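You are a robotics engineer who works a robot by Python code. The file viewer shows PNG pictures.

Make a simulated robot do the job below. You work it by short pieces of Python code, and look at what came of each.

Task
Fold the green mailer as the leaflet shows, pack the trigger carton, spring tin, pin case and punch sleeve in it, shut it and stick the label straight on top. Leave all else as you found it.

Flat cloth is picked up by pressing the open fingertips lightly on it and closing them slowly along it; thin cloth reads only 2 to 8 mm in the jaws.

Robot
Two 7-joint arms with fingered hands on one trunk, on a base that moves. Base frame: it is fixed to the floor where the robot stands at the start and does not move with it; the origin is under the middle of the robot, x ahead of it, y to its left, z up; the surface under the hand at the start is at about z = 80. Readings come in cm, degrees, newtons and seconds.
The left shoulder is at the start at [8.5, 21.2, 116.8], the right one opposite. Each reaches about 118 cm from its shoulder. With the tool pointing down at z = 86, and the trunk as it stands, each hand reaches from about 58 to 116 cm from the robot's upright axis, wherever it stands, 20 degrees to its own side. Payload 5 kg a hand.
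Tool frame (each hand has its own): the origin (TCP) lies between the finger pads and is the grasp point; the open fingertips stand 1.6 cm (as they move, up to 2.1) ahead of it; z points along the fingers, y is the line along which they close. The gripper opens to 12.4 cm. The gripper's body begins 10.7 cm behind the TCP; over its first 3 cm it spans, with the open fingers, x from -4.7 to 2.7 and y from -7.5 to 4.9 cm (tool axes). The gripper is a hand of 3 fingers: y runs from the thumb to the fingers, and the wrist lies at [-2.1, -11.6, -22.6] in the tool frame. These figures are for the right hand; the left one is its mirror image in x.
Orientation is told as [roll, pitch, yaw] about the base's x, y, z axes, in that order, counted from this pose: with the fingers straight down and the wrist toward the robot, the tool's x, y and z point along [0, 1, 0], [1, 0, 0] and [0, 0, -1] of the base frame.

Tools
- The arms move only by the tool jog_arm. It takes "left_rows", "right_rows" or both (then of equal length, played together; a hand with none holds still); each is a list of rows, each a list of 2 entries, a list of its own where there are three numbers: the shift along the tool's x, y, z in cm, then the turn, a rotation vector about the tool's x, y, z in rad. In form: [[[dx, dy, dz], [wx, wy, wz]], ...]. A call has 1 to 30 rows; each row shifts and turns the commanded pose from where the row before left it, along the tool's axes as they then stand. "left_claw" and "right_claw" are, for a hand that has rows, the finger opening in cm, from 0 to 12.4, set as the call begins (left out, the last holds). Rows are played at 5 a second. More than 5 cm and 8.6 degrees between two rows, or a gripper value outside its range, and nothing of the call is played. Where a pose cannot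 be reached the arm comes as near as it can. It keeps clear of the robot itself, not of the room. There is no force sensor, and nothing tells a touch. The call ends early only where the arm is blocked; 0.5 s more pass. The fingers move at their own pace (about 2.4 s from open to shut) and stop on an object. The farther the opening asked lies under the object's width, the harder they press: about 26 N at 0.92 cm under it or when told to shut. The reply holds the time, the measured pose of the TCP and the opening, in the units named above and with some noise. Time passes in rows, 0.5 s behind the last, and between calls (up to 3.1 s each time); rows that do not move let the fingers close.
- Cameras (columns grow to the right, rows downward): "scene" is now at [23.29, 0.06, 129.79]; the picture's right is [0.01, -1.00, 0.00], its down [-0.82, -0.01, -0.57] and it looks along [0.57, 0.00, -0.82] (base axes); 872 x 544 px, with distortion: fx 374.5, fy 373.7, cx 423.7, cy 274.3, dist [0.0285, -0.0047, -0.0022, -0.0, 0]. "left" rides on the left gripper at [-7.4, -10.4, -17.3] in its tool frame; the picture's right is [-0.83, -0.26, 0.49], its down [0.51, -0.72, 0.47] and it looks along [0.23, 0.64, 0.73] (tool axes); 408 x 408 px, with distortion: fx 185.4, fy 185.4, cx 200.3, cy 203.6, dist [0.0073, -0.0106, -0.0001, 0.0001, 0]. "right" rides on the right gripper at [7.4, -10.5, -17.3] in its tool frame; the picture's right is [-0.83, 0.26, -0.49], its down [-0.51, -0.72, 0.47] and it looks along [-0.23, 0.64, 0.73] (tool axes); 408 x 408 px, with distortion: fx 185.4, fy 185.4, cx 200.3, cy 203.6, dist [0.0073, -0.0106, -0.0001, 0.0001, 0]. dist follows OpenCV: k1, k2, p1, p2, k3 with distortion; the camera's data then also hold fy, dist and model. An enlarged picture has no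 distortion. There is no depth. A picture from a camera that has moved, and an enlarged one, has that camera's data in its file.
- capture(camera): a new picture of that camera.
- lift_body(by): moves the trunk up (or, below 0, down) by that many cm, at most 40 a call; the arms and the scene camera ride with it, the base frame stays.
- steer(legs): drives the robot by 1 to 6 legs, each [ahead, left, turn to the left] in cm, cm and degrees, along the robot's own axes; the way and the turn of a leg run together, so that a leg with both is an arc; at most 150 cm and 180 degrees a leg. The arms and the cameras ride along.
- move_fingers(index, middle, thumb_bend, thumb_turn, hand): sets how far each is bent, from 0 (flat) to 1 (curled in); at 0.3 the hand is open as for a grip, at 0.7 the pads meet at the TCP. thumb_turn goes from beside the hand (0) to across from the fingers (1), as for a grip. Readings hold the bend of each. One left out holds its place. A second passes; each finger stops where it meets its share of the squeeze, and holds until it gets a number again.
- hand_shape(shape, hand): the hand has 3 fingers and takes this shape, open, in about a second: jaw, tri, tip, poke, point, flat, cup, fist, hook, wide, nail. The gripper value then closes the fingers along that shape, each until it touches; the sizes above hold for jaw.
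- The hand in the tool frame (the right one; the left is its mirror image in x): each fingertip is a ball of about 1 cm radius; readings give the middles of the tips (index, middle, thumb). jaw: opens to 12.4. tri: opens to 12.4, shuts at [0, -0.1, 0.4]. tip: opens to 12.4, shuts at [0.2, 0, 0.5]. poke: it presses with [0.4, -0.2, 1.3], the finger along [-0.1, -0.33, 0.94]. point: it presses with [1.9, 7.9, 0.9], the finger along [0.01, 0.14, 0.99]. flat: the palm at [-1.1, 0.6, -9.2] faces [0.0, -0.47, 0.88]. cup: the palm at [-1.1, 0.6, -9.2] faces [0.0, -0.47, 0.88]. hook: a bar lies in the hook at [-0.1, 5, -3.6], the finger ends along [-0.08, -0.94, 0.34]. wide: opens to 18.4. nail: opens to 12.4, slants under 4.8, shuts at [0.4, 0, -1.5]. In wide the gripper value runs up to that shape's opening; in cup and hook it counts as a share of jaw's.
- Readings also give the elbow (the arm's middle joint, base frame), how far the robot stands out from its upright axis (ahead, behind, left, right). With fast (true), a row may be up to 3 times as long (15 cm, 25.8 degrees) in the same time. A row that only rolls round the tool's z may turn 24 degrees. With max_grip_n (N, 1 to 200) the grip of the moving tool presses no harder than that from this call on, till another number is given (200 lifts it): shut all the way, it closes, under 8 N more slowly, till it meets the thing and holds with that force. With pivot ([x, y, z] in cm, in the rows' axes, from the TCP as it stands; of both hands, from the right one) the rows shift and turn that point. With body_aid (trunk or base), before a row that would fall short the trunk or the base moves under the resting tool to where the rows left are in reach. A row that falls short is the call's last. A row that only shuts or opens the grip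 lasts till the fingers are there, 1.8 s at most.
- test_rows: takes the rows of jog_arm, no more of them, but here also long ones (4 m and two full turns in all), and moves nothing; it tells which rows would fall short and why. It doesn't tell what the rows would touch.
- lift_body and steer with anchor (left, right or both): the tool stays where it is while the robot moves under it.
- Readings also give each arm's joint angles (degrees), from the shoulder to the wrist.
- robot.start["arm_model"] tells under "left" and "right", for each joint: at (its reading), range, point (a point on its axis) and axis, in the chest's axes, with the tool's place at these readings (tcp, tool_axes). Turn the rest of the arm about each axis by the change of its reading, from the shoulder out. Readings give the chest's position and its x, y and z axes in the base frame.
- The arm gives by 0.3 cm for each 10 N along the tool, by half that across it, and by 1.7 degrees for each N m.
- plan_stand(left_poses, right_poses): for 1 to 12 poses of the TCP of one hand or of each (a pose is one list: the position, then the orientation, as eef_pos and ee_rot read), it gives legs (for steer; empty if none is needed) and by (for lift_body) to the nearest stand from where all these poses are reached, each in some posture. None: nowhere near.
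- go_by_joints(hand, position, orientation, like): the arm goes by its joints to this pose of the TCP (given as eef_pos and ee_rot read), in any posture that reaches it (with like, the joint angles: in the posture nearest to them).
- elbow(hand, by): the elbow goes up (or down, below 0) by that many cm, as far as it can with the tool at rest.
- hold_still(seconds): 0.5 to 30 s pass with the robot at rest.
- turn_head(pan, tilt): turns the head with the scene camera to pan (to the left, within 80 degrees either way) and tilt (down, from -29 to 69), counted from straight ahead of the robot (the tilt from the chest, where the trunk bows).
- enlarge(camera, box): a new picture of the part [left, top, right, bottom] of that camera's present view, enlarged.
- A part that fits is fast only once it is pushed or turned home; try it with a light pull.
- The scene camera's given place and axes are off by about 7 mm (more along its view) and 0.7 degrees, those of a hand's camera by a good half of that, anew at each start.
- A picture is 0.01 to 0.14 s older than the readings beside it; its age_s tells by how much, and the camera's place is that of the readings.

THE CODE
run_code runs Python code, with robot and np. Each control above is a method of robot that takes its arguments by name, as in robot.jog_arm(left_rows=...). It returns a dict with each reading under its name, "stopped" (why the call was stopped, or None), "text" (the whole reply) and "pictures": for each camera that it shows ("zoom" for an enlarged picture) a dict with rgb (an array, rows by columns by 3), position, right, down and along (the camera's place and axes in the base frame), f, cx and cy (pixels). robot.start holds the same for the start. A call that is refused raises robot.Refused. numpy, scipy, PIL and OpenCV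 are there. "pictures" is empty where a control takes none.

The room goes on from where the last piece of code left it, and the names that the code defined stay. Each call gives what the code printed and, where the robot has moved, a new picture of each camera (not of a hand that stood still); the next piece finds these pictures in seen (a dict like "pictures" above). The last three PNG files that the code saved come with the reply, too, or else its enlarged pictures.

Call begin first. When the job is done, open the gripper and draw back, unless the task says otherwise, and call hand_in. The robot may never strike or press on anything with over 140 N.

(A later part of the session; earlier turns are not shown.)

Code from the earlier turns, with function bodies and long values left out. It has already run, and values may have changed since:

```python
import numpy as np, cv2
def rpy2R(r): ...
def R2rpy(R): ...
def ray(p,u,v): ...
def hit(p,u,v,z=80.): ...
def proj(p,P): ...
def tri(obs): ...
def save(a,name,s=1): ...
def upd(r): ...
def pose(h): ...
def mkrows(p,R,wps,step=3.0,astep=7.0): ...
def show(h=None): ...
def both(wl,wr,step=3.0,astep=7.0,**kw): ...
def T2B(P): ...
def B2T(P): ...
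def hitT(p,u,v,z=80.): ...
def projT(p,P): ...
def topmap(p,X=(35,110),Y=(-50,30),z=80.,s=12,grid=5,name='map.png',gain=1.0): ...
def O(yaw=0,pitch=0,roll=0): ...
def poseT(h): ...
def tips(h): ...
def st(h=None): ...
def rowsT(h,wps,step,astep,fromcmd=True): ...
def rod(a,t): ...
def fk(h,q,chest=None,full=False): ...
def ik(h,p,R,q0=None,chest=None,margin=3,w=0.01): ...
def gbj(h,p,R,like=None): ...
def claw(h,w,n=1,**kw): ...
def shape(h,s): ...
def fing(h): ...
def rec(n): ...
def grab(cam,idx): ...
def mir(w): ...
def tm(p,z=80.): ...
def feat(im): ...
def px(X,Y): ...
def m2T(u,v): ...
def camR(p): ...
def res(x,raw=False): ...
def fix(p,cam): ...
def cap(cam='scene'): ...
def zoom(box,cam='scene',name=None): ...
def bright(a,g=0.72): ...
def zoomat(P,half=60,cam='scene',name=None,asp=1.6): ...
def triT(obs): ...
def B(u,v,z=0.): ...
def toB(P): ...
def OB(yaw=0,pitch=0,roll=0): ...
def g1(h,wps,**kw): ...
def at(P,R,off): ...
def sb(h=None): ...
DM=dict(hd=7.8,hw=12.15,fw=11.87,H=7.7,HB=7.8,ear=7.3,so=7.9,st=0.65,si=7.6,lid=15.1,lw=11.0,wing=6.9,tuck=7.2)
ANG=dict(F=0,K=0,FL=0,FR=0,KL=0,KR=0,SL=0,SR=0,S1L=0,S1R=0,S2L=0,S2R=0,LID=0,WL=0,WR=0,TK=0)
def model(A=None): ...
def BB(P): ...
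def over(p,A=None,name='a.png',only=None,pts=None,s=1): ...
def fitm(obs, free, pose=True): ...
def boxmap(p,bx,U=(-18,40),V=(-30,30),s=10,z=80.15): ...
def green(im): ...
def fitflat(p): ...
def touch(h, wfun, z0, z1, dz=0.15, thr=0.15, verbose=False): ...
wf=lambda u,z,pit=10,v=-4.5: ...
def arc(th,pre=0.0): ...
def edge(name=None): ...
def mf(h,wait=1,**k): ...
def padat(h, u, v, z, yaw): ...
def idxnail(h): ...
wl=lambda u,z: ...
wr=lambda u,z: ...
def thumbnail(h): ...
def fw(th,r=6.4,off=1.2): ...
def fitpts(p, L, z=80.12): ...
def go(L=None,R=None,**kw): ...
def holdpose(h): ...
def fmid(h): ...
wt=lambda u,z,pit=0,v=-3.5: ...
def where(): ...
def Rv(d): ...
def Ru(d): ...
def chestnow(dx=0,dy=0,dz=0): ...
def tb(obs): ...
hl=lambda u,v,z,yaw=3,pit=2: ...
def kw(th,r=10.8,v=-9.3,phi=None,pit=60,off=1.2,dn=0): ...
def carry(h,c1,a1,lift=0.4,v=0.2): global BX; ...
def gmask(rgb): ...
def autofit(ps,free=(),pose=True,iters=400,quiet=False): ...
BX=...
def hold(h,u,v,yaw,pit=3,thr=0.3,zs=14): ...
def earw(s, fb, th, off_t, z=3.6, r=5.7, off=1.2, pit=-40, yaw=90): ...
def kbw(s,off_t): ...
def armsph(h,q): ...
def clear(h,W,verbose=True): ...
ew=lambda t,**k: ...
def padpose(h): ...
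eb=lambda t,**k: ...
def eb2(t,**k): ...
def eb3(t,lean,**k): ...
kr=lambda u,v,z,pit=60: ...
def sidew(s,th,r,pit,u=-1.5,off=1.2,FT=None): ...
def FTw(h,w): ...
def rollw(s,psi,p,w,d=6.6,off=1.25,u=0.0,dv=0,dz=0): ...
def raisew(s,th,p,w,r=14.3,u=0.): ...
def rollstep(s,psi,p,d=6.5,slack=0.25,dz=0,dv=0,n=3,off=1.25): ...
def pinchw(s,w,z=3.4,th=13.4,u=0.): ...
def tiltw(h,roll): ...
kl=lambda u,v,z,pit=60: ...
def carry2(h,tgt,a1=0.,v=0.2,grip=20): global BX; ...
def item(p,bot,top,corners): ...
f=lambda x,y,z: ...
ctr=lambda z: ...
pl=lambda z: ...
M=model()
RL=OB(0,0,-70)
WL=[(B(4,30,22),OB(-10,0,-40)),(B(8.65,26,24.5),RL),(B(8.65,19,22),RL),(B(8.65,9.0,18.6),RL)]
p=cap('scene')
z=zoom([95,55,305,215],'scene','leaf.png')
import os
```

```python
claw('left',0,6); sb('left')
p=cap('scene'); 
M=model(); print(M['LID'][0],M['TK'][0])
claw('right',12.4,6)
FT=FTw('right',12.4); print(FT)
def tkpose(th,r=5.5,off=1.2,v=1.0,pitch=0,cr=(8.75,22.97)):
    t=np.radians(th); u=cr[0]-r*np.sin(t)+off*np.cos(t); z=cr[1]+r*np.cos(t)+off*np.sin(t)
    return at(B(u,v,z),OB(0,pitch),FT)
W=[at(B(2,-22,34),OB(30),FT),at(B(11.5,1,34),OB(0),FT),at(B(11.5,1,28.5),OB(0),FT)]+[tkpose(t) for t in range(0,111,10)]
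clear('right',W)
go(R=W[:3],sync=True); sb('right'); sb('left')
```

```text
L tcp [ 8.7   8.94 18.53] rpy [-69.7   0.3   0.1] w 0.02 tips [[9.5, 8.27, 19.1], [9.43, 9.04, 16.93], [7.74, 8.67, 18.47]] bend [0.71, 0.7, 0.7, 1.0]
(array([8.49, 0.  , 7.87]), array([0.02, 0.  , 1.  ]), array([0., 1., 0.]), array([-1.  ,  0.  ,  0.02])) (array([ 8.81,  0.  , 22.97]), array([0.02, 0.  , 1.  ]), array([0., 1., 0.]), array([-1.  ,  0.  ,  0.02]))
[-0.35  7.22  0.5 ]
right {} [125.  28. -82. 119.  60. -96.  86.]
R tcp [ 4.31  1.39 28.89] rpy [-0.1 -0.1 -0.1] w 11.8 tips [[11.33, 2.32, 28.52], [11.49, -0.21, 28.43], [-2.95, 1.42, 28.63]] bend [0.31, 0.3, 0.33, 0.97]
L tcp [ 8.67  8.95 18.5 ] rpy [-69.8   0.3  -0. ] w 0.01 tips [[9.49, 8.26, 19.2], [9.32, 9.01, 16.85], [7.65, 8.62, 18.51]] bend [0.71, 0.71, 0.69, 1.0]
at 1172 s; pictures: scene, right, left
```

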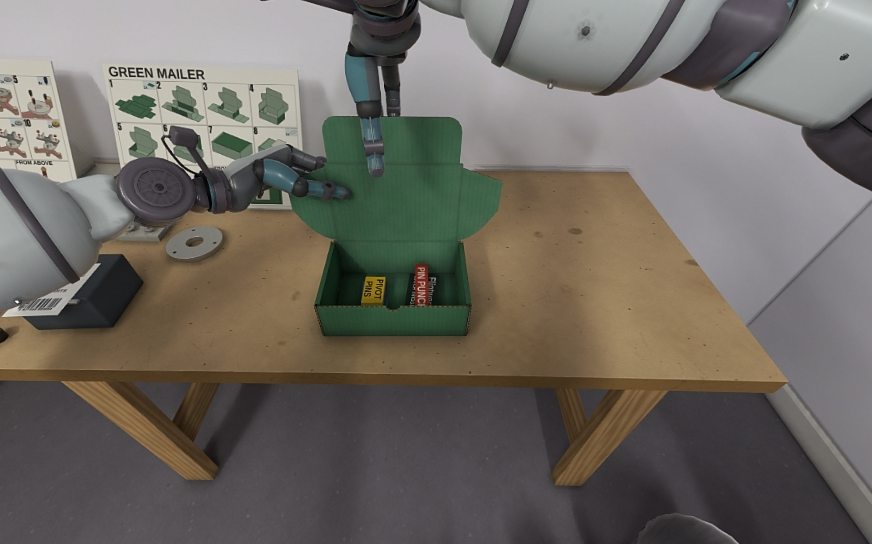

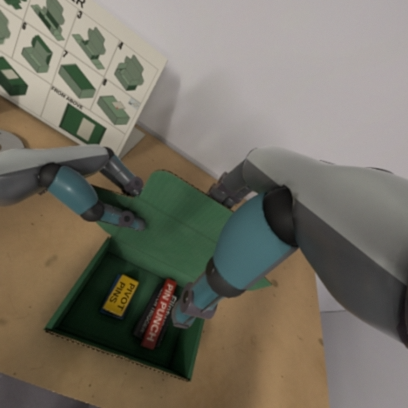

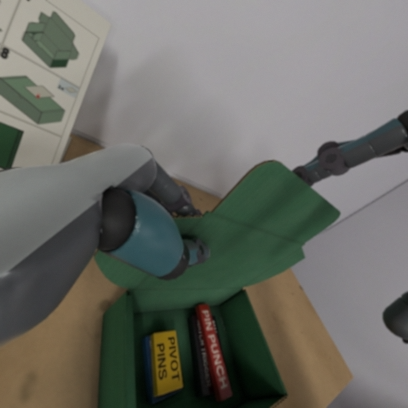

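```python
go(R=[tkpose(t) for t in range(0,61,10)],step=1.0); sb('right'); sb('left')
p=cap('scene'); autofit(p,['LID','TK','WR']); over(p,ANG,'a.png')
```

```text
err right [-0.23 -0.07 -0.3 ] 0.8
R tcp [-2.4   1.42 27.56] rpy [-0.1 -0.8 -0.1] w 11.92 tips [[4.83, 2.27, 27.22], [4.79, -0.19, 27.18], [-9.65, 1.44, 27.21]] bend [0.29, 0.3, 0.33, 0.97]
L tcp [ 8.47  8.89 18.37] rpy [-69.7  -0.1  -0.2] w 0.01 tips [[8.87, 8.34, 19.15], [9.4, 8.87, 16.89], [7.4, 8.66, 18.12]] bend [0.72, 0.7, 0.69, 1.0]
c [ 58.12 -16.7 ] a -6.03 {'LID': 18.1, 'TK': 4.4, 'WR': 4.2}
at 1174 s; pictures: scene, right, a.png
```

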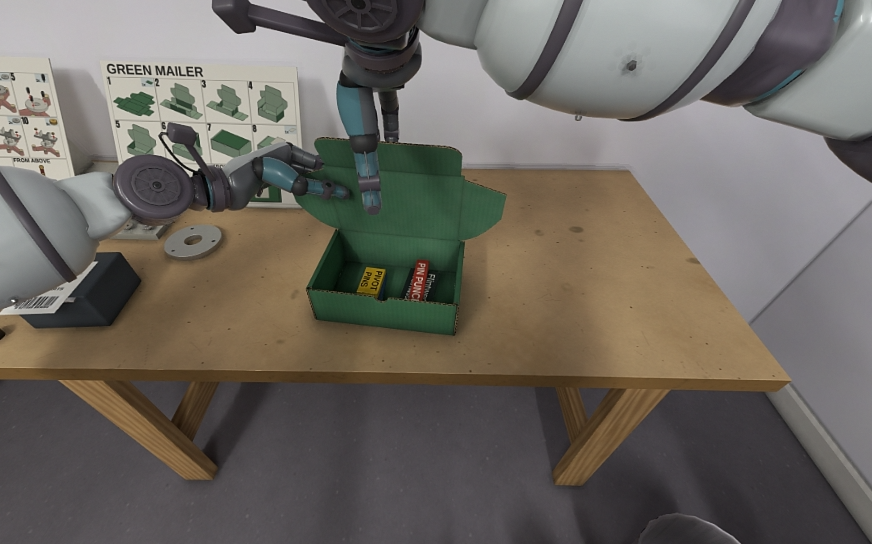

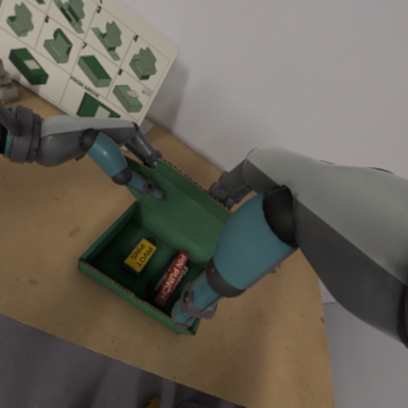

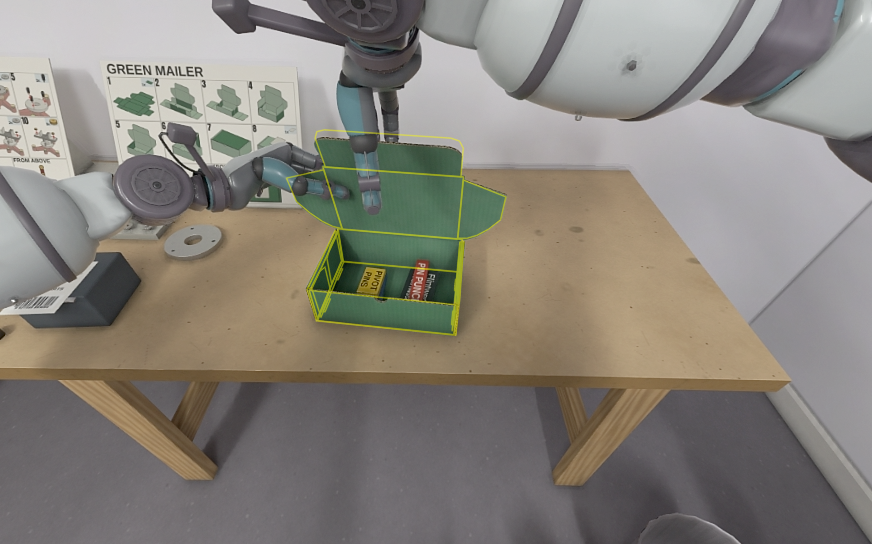

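```python
ANG['TK']=35; ANG['LID']=15
ps=[cap('scene'),cap('left'),cap('right')]
autofit(ps,['LID','TK','WR','WL','K'])
over(ps[0],ANG,'a.png'); over(ps[1],ANG,'b.png',s=2); over(ps[2],ANG,'c.png',s=2)
sb('left'); sb('right')
```

```text
c [ 58.25 -16.7 ] a -6.81 {'LID': 13.4, 'TK': 20.6, 'WR': 1.8, 'WL': 3.8, 'K': 88.2}
L tcp [ 5.91  9.   18.37] rpy [-69.7  -0.1   8. ] w 0.01 tips [[6.39, 8.5, 19.15], [6.83, 9.11, 16.89], [4.88, 8.61, 18.12]] bend [0.72, 0.7, 0.69, 1.0]
R tcp [-3.77  0.04 27.56] rpy [-0.1 -0.8  8.1] w 11.92 tips [[3.26, 1.92, 27.22], [3.56, -0.52, 27.18], [-10.96, -0.98, 27.21]] bend [0.29, 0.3, 0.33, 0.97]
at 1174 s; pictures: a.png, b.png, c.png
```

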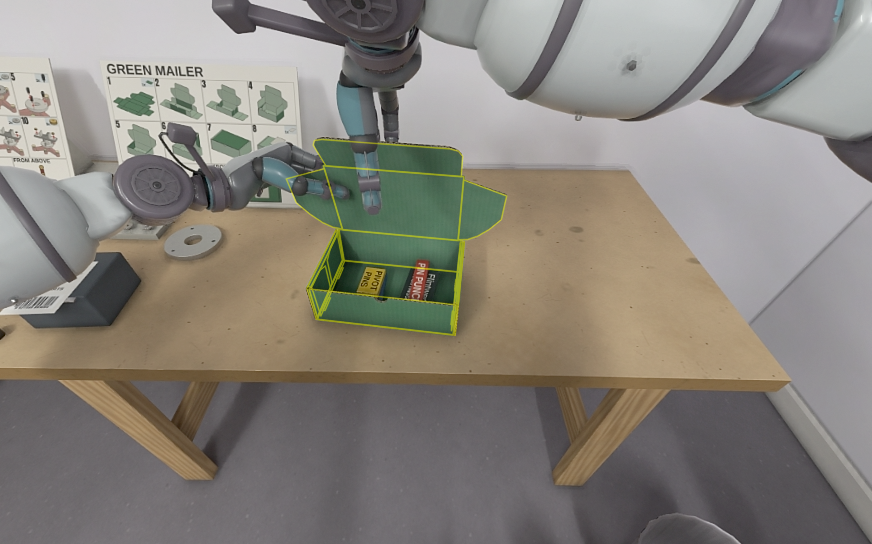

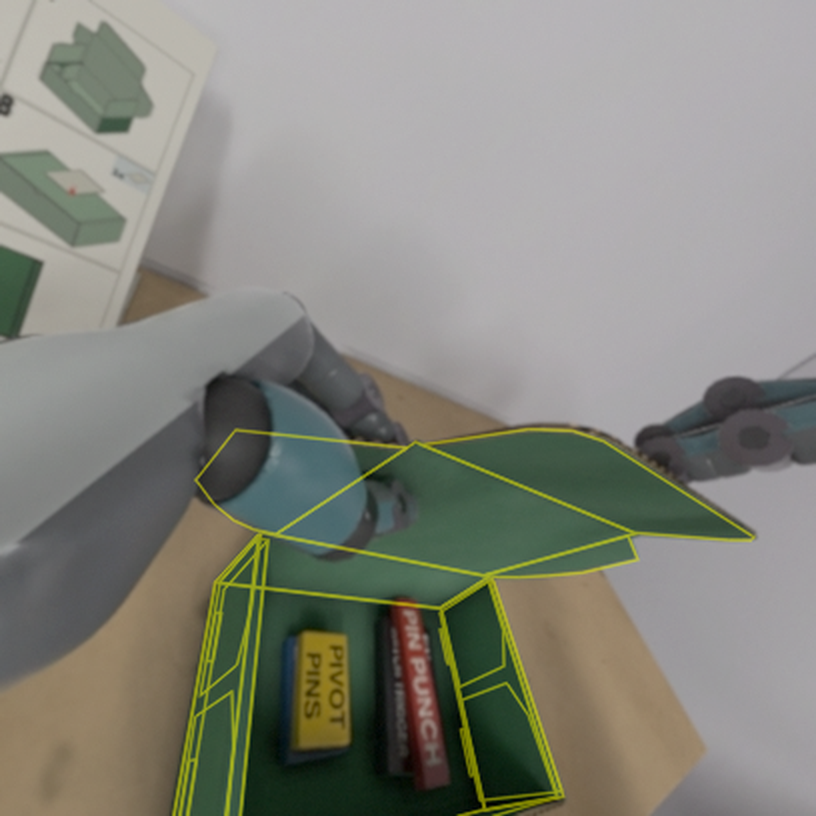

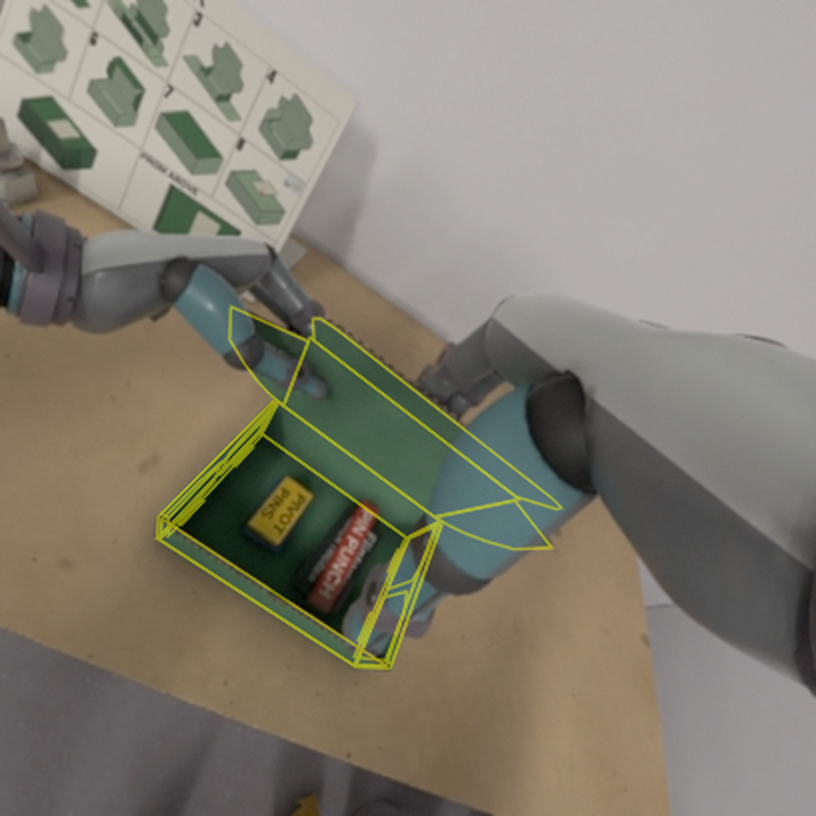

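```python
def tkp(tk,r=5.8,off=1.2,v=8.3,pitch=0,yaw=0,A=None):
    fr=model({**(A or {}),'TK':tk})['TK'][0]
    P=fr[0]+fr[1]*r-fr[3]*off; P[1]=v
    return at(B(*P),OB(yaw,pitch),FT)
go(R=[at(B(5.5,0.8,28),OB(6),FT),at(B(10.5,0.8,28.5),OB(3),FT)],step=1.5)
ps=[cap('scene'),cap('left'),cap('right')]
ANG['TK']=3
autofit(ps,['LID','TK','WR','WL','K'])
sb('left'); sb('right')
over(ps[0],ANG,'a.png')
```

```text
c [ 56.59 -16.81] a -2.15 {'LID': 5.6, 'TK': -0.2, 'WR': 0.7, 'WL': 4.9, 'K': 84.4}
L tcp [ 8.41  8.77 18.6 ] rpy [-69.8   0.2   3.7] w 0.06 tips [[9.12, 8.22, 19.08], [9.09, 8.92, 17.15], [7.41, 8.36, 18.51]] bend [0.71, 0.71, 0.7, 1.0]
R tcp [ 4.97  0.7  29.13] rpy [ 0.   0.  -1.6] w 11.69 tips [[12.13, 1.41, 28.72], [12.1, -1.09, 28.65], [-2.28, 0.92, 28.88]] bend [0.31, 0.3, 0.33, 0.97]
at 1176 s; pictures: scene, right, a.png
```

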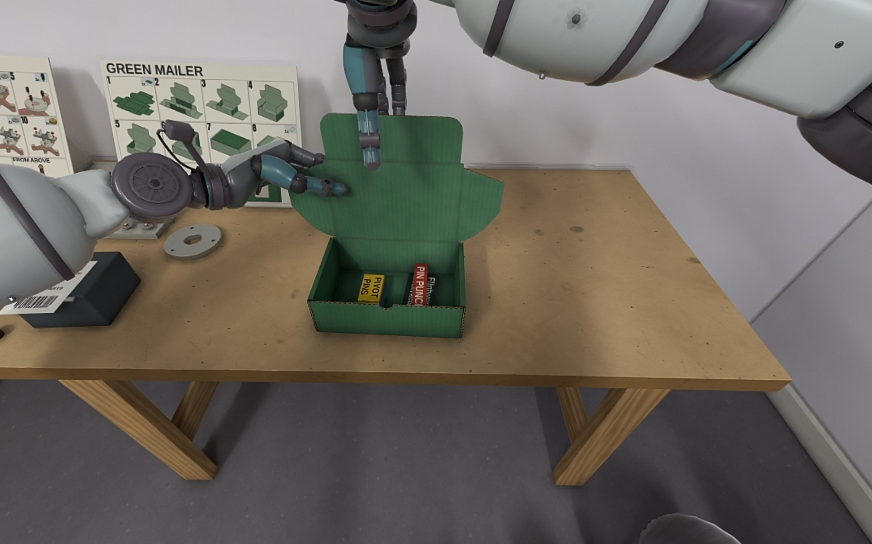

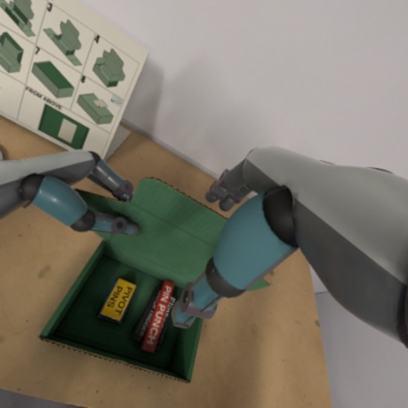

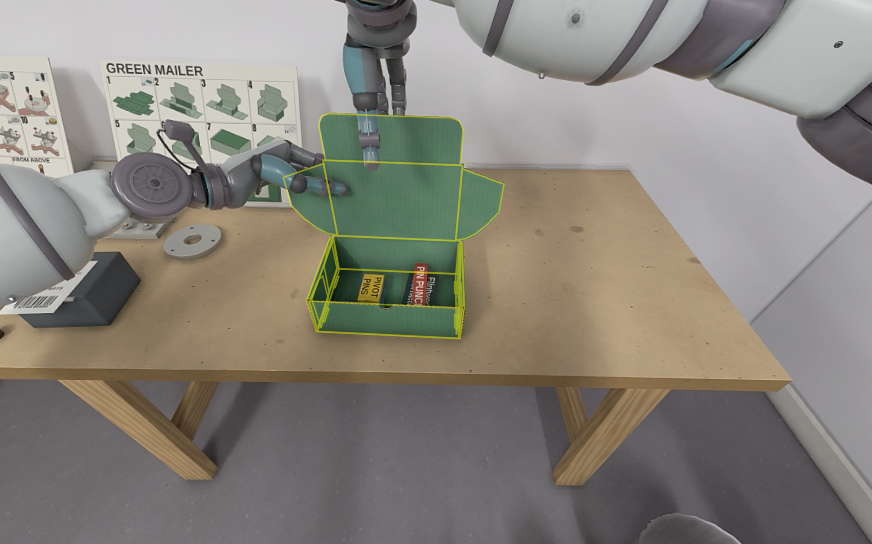

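```python
W=[at(B(12,8.3,28.8),OB(0),FT)]+[tkp(t) for t in range(0,71,10)]
clear('right',W)
go(R=W[:1]); go(R=W[1:],step=1.0)
ANG['TK']=45; ANG['LID']=13
ps=[cap('scene'),cap('left'),cap('right')]
autofit(ps,['LID','TK','WR','WL','K'])
sb('left'); sb('right')
over(ps[0],ANG,'a.png'); over(ps[1],ANG,'b.png',s=2)
```

```text
right {} [ 128.   16.  -80.  110.   62. -102.   90.]
c [ 58.75 -17.02] a -1.9 {'LID': 13.7, 'TK': 47.9, 'WR': -2.3, 'WL': 2.5, 'K': 88.0}
L tcp [ 6.16  8.86 18.49] rpy [-69.5  -0.1   3.2] w 0.14 tips [[6.56, 8.2, 19.23], [6.89, 9.13, 16.79], [4.97, 8.51, 18.31]] bend [0.72, 0.7, 0.68, 1.0]
R tcp [-5.68  8.9  26.54] rpy [ 0.1 -0.6 -0.4] w 11.64 tips [[0.7, 9.64, 26.01], [1.45, 7.32, 26.08], [-12.94, 8.97, 26.21]] bend [0.35, 0.3, 0.33, 0.97]
at 1184 s; pictures: scene, right, a.png, b.png
```

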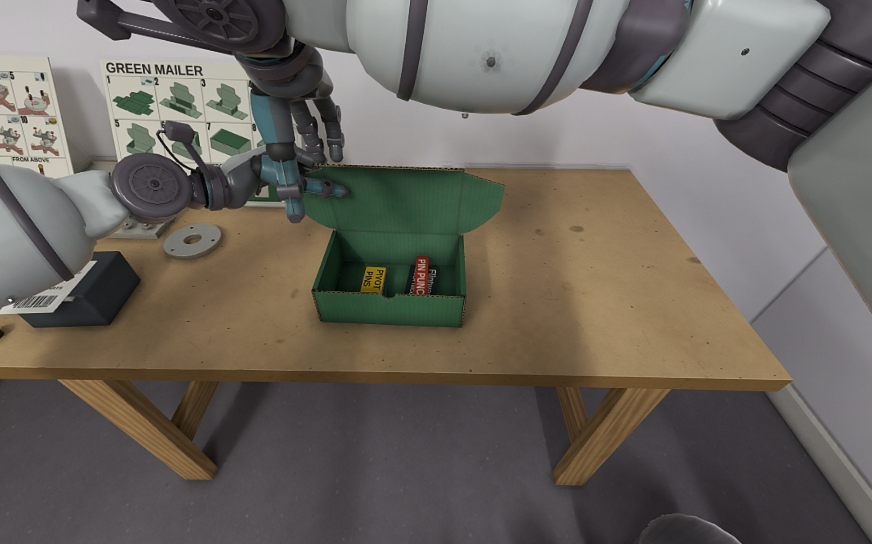

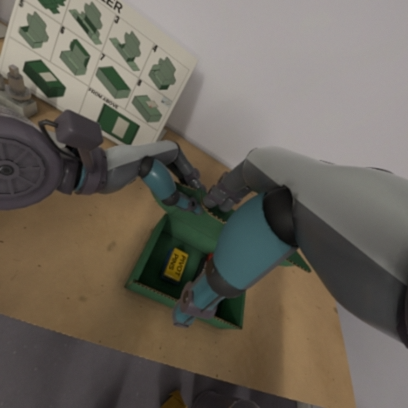

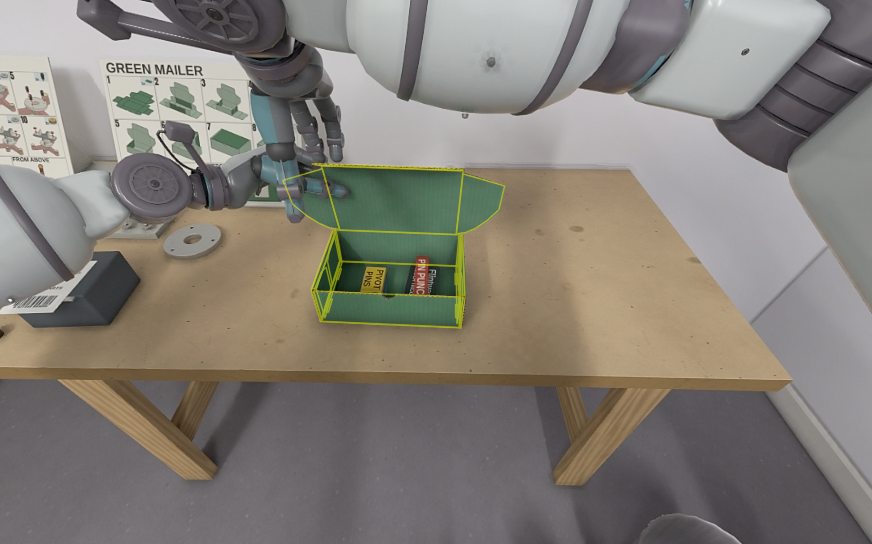

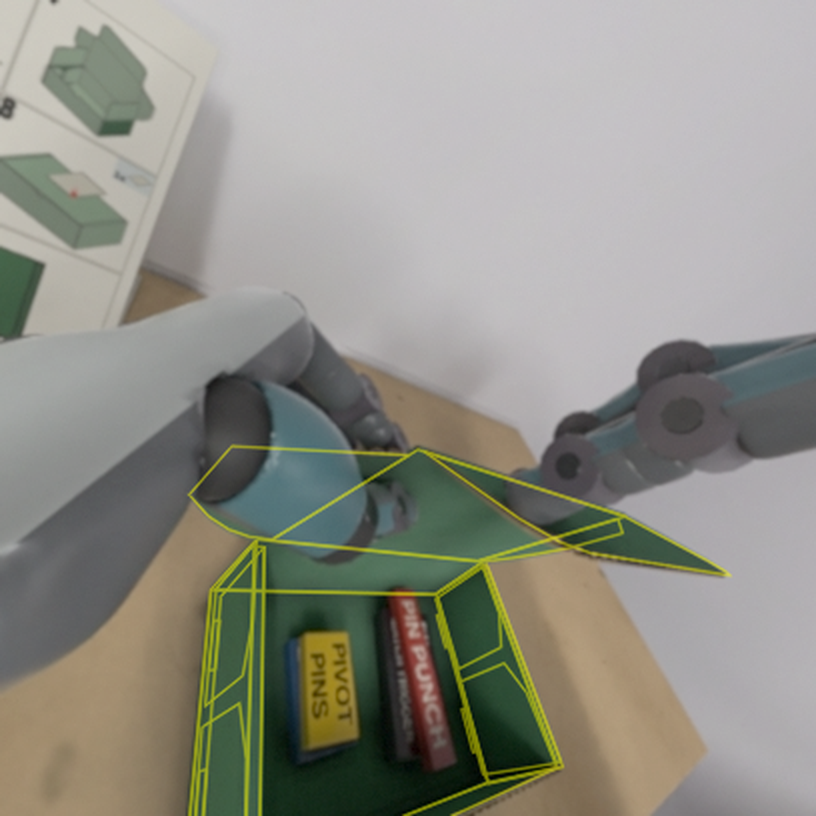

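```python
go(R=[tkp(t,r=5.3,v=8.0) for t in range(52,86,8)],step=1.0)
ANG['TK']=80
ps=[cap('scene'),cap('left'),cap('right')]
autofit(ps,['LID','TK','K'])
sb('left'); sb('right')
over(ps[0],ANG,'a.png'); over(ps[1],ANG,'b.png',s=2)
```

```text
c [ 58.74 -17.1 ] a -1.48 {'LID': 12.7, 'TK': 85.0, 'K': 87.2}
L tcp [ 6.37  8.8  18.54] rpy [-69.7   0.    2.8] w 0.02 tips [[6.9, 8.22, 19.18], [7.25, 8.91, 16.83], [5.18, 8.46, 18.36]] bend [0.71, 0.7, 0.69, 1.0]
R tcp [-7.5   8.7  24.01] rpy [-0.2 -0.5 -0.7] w 11.69 tips [[-1.46, 9.41, 23.45], [-0.0, 7.14, 23.68], [-14.75, 8.8, 23.7]] bend [0.36, 0.29, 0.33, 0.97]
at 1187 s; pictures: scene, right, a.png, b.png
```

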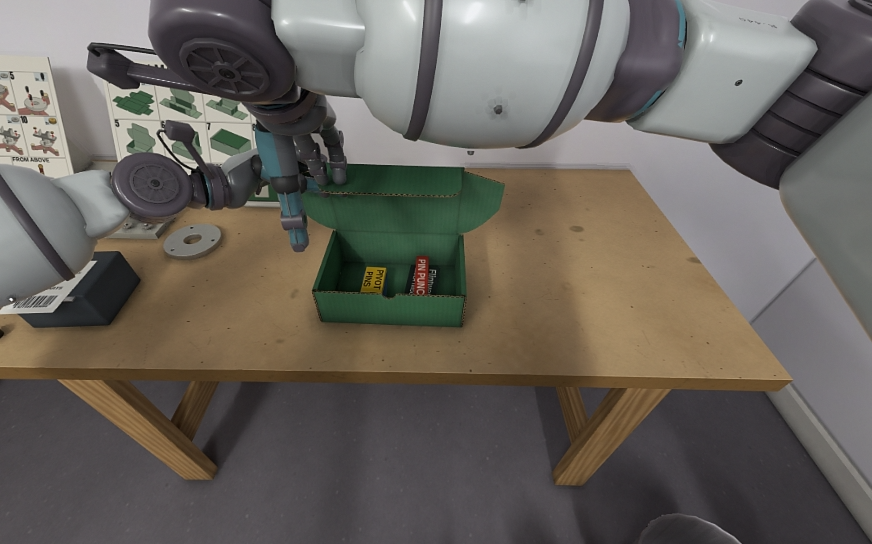

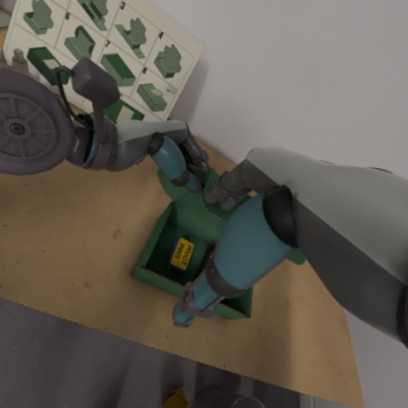

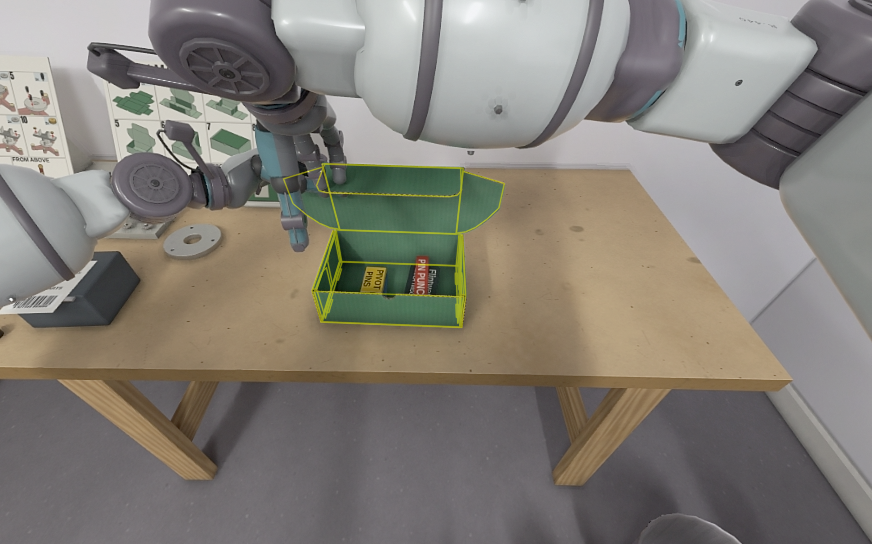

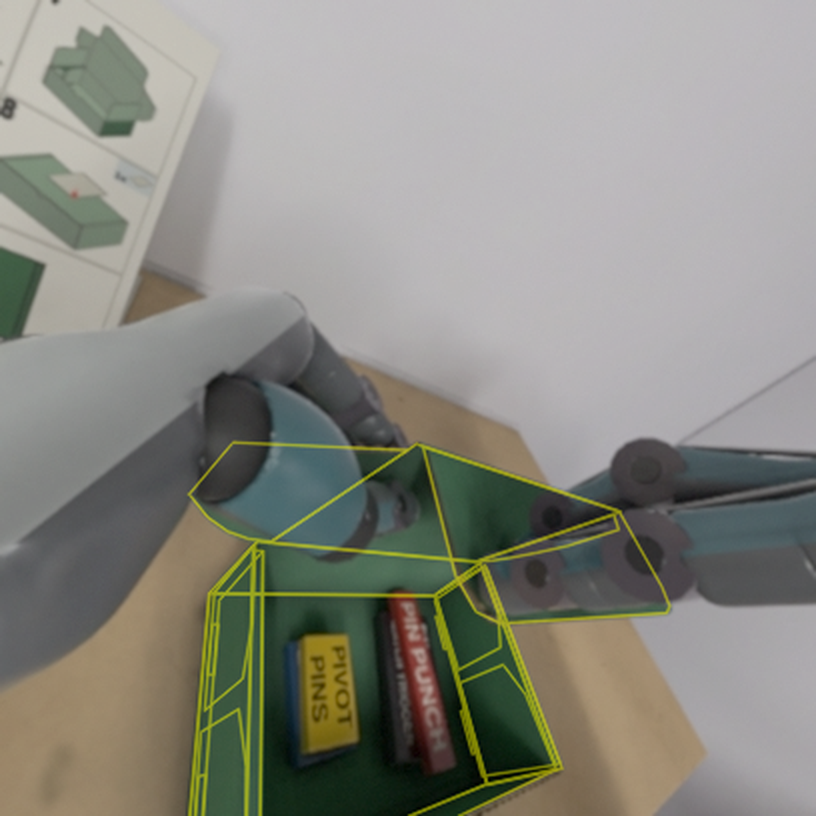

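```python
go(R=[tkp(t,r=4.8,v=7.8) for t in (90,96,101,106)],step=0.8)
ANG['TK']=104
ps=[cap('scene'),cap('left')]
autofit(ps,['LID','TK','K']); sb('right'); over(ps[1],ANG,'c.png',s=2)
go(R=[tkp(t,r=4.8,v=7.8) for t in (90,75,60)]+[at(B(1,7.8,31),OB(0),FT),at(B(2,-12,33),OB(20),FT),at(B(4,-24,30),OB(40),FT)],step=2)
ANG['TK']=65
ps=[cap('scene'),cap('left'),cap('right')]
autofit(ps,['LID','TK','K','WR'])
sb('left'); sb('right')
over(ps[0],ANG,'a.png'); over(ps[1],ANG,'b.png',s=2)
```

```text
c [ 58.51 -17.2 ] a -0.48 {'LID': 10.5, 'TK': 108.6, 'K': 86.8}
R tcp [-6.05  8.56 22.37] rpy [-0.1 -0.7 -1.1] w 11.85 tips [[1.09, 9.2, 22.08], [0.94, 6.91, 21.96], [-13.3, 8.71, 22.03]] bend [0.3, 0.31, 0.33, 0.97]
c [ 57.27 -17.77] a 3.55 {'LID': 3.7, 'TK': 65.8, 'K': 84.2, 'WR': -0.9}
L tcp [ 8.68  8.84 18.45] rpy [-69.6   0.2  -2.1] w 0.02 tips [[9.52, 8.01, 19.21], [9.38, 9.02, 16.84], [7.74, 8.47, 18.6]] bend [0.7, 0.71, 0.7, 1.0]
R tcp [ -2.6  -27.66  30.66] rpy [-0.1 -0.2 35.7] w 11.85 tips [[2.72, -22.87, 30.3], [4.19, -24.83, 30.19], [-8.5, -31.89, 30.38]] bend [0.3, 0.3, 0.33, 0.97]
at 1195 s; pictures: scene, right, c.png, a.png, b.png
```

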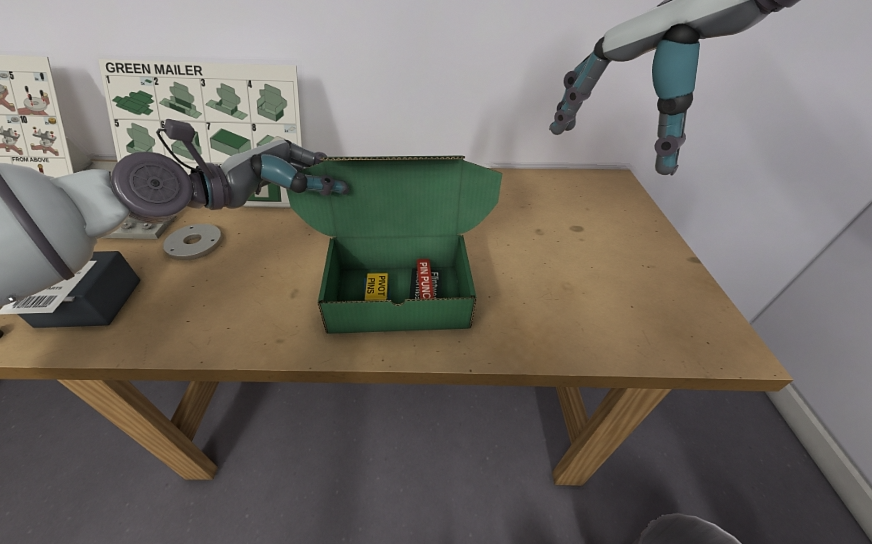

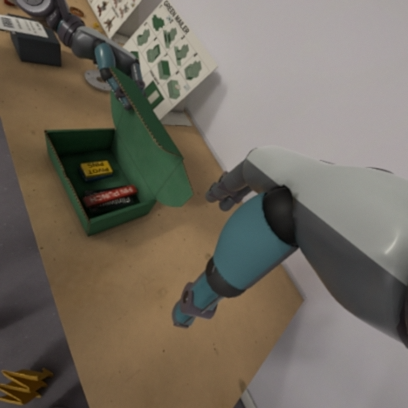

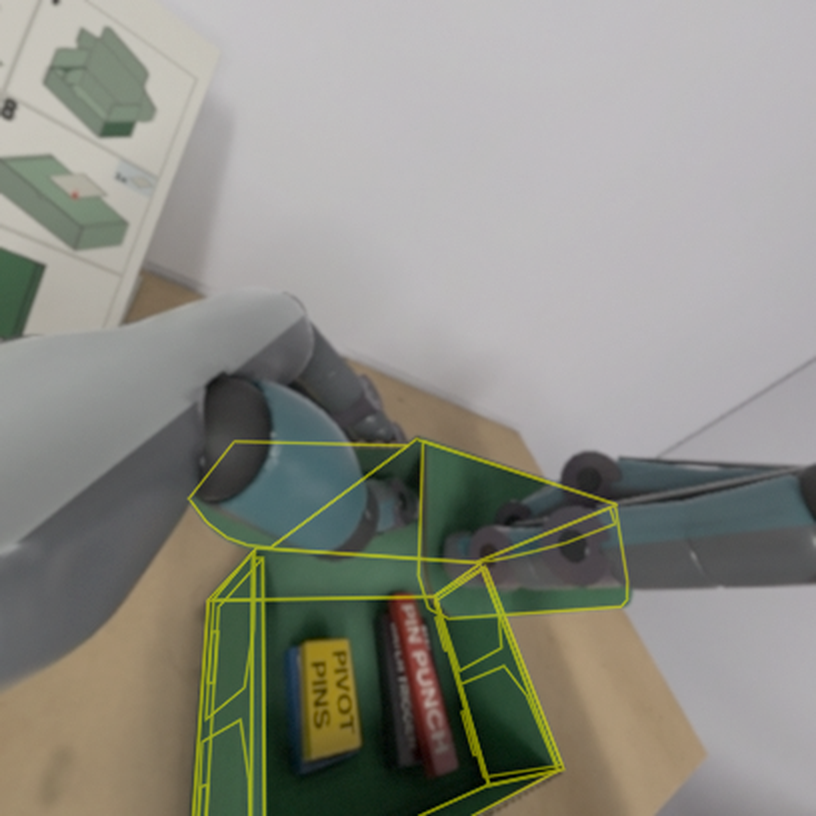

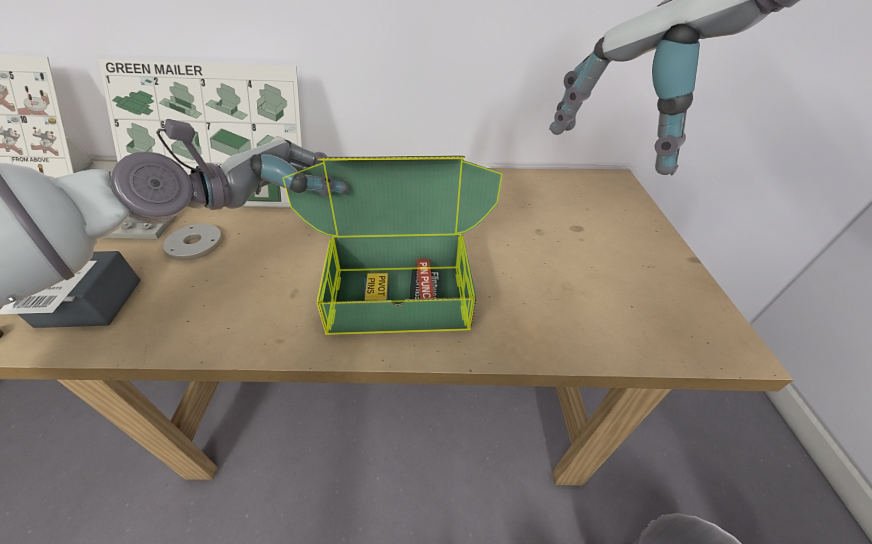

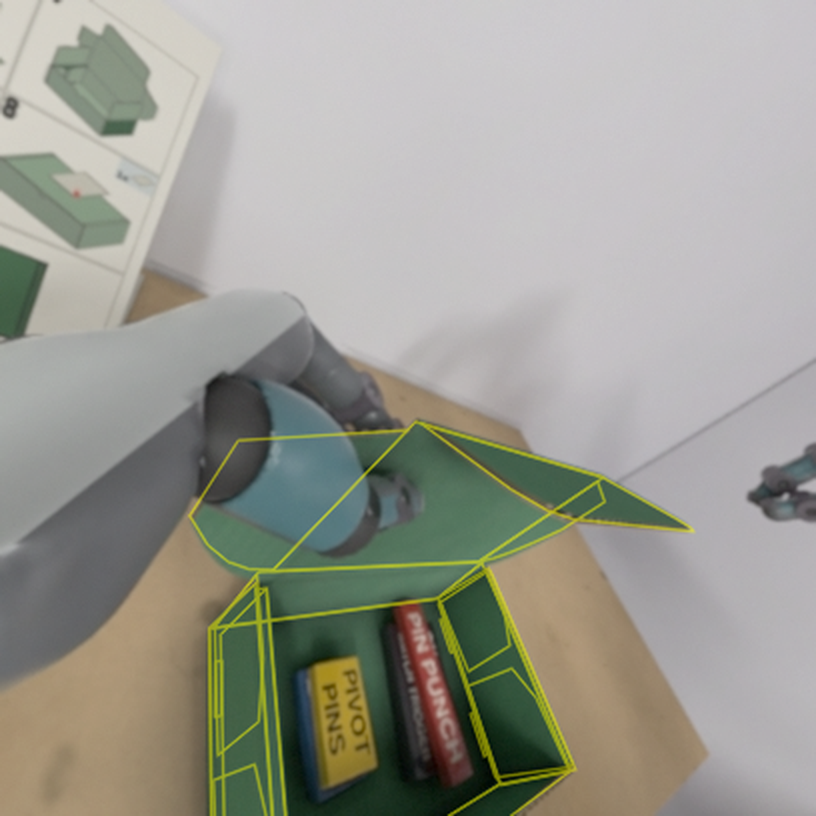

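```python
def wingpose(h,al,d=4.3,s=9.8,tilt=70,A=None,off=0):
    sg=1 if h=='left' else -1; k='WL' if h=='left' else 'WR'
    fr=model({**(A or {}),k:al})[k][0]; o,dd,ee,n=fr     # dd outward, ee along lid, n inner normal
    P=o+dd*d+ee*s+n*off
    y=-n; t=np.radians(tilt); z=-dd*np.sin(t)-ee*np.cos(t); x=np.cross(y,z)
    a=np.radians(BX['a']); Rz=np.array([[np.cos(a),-np.sin(a),0],[np.sin(a),np.cos(a),0],[0,0,1]])
    return (B(*P),Rz@np.array([x,y,z]).T)
print(wingpose('right',0)[1].round(2), OB(0,0,70).round(2))
W=[wingpose('right',a) for a in range(0,106,7)]
A0=[wingpose('right',0,d=16,s=15),wingpose('right',0,d=10,s=12)]
clear('right',A0+W)
go(R=[(B(0,-31,28),OB(10,0,40))]+A0+W,test=True)
```

```text
[[ 0.01  1.   -0.07]
 [ 0.34  0.06  0.94]
 [ 0.94 -0.04 -0.34]] [[-0.02  1.   -0.06]
 [ 0.34  0.06  0.94]
 [ 0.94 -0.   -0.34]]
right {'table': (7.1, 3)} [  63.   -3.  -40.  109.  -63. -112.  126.]
every row is in reach
right fingertips at the last pose, as now bent (base frame): [[73.4, -7.7, 98.4], [72.7, -8.2, 96.2], [65.3, 4.1, 97.8]]
at 1195 s; pictures: scene
```

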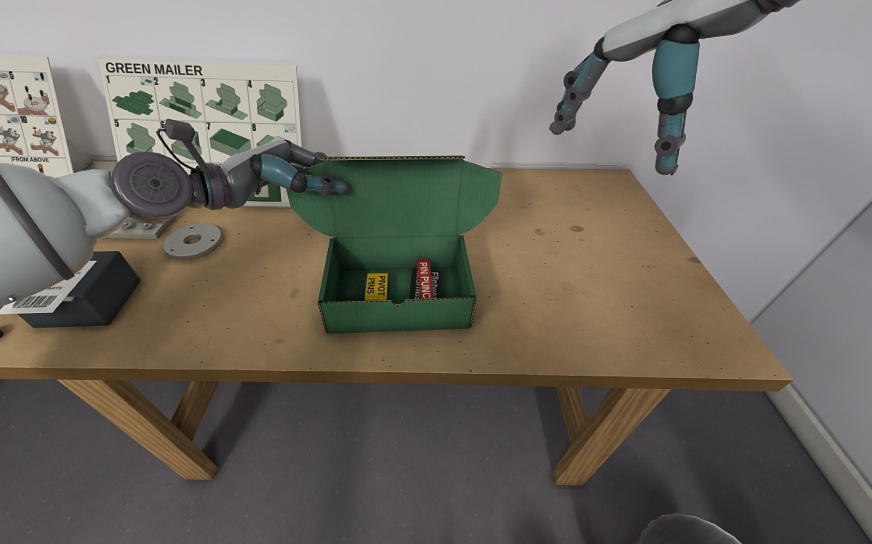

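```python
go(R=[(B(2,-32,29),OB(10,0,40))]+A0[:1],right_claw=3.5)
go(R=A0[1:]+W[:1],step=2.5); sb('right')
ps=[cap('scene'),cap('left'),cap('right')]
autofit(ps,['LID','TK','K','WR']); sb('right')
over(ps[2],ANG,'a.png',s=2)
```

```text
R tcp [  8.91 -15.34  17.79] rpy [69.7  2.2 -0.2] w 3.6 tips [[11.62, -14.55, 18.36], [11.57, -15.43, 16.1], [6.15, -15.04, 17.84]] bend [0.59, 0.59, 0.58, 1.0]
c [ 57.17 -17.72] a 3.97 {'LID': 3.8, 'TK': 67.0, 'K': 83.6, 'WR': 3.4}
R tcp [  8.9  -15.45  17.79] rpy [69.7  2.2 -0.6] w 3.6 tips [[11.61, -14.69, 18.36], [11.56, -15.57, 16.1], [6.14, -15.14, 17.84]] bend [0.59, 0.59, 0.58, 1.0]
at 1200 s; pictures: scene, right, a.png
```

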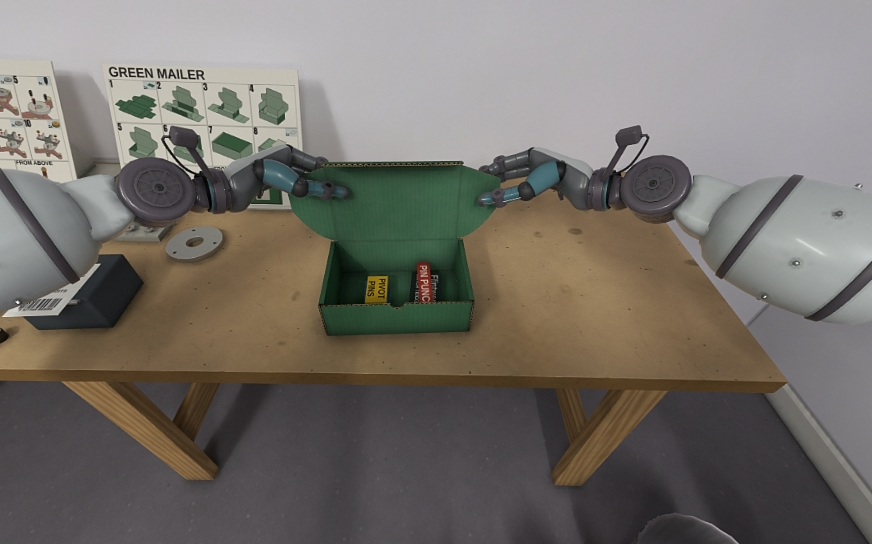

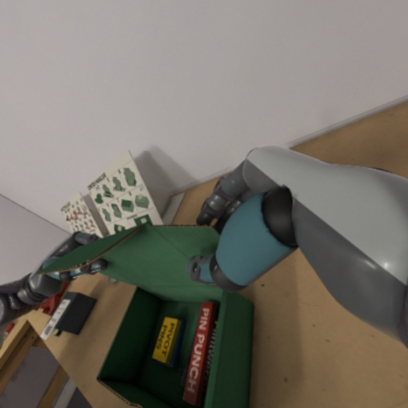

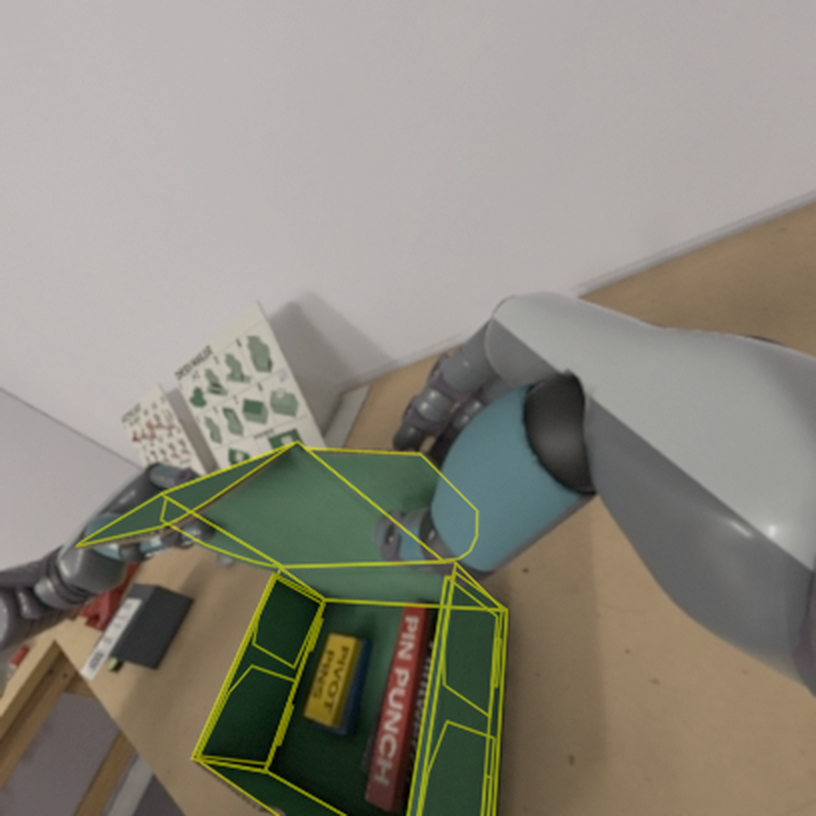

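```python
claw('right',0,6,max_grip_n=10); sb('right')
W=[wingpose('right',a,d=4.4) for a in range(7,57,7)]
go(R=W,step=1.0,astep=5)
ANG['WR']=50
ps=[cap('scene'),cap('left'),cap('right')]
autofit(ps,['LID','TK','K','WR']); sb('right'); sb('left')
over(ps[0],ANG,'b.png'); over(ps[2],ANG,'a.png',s=2)
```

```text
R tcp [  8.91 -15.42  17.81] rpy [69.7  2.1 -0.6] w 0.17 tips [[9.63, -14.78, 18.36], [9.5, -15.61, 16.15], [7.68, -15.16, 17.77]] bend [0.71, 0.71, 0.68, 1.0]
c [ 57.74 -17.46] a 1.99 {'LID': 2.1, 'TK': 73.0, 'K': 86.7, 'WR': 52.1}
R tcp [  5.25 -13.47  18.07] rpy [ 68.4   1.1 -54.4] w 0.16 tips [[6.36, -13.63, 18.63], [5.57, -14.17, 16.52], [4.86, -12.47, 18.0]] bend [0.7, 0.7, 0.68, 1.0]
L tcp [ 8.06  9.2  18.64] rpy [-69.6   0.4  -0.4] w 0.02 tips [[8.93, 8.49, 19.4], [8.75, 9.3, 16.93], [7.21, 8.96, 18.49]] bend [0.7, 0.71, 0.7, 1.0]
at 1206 s; pictures: scene, right, left, b.png, a.png
```

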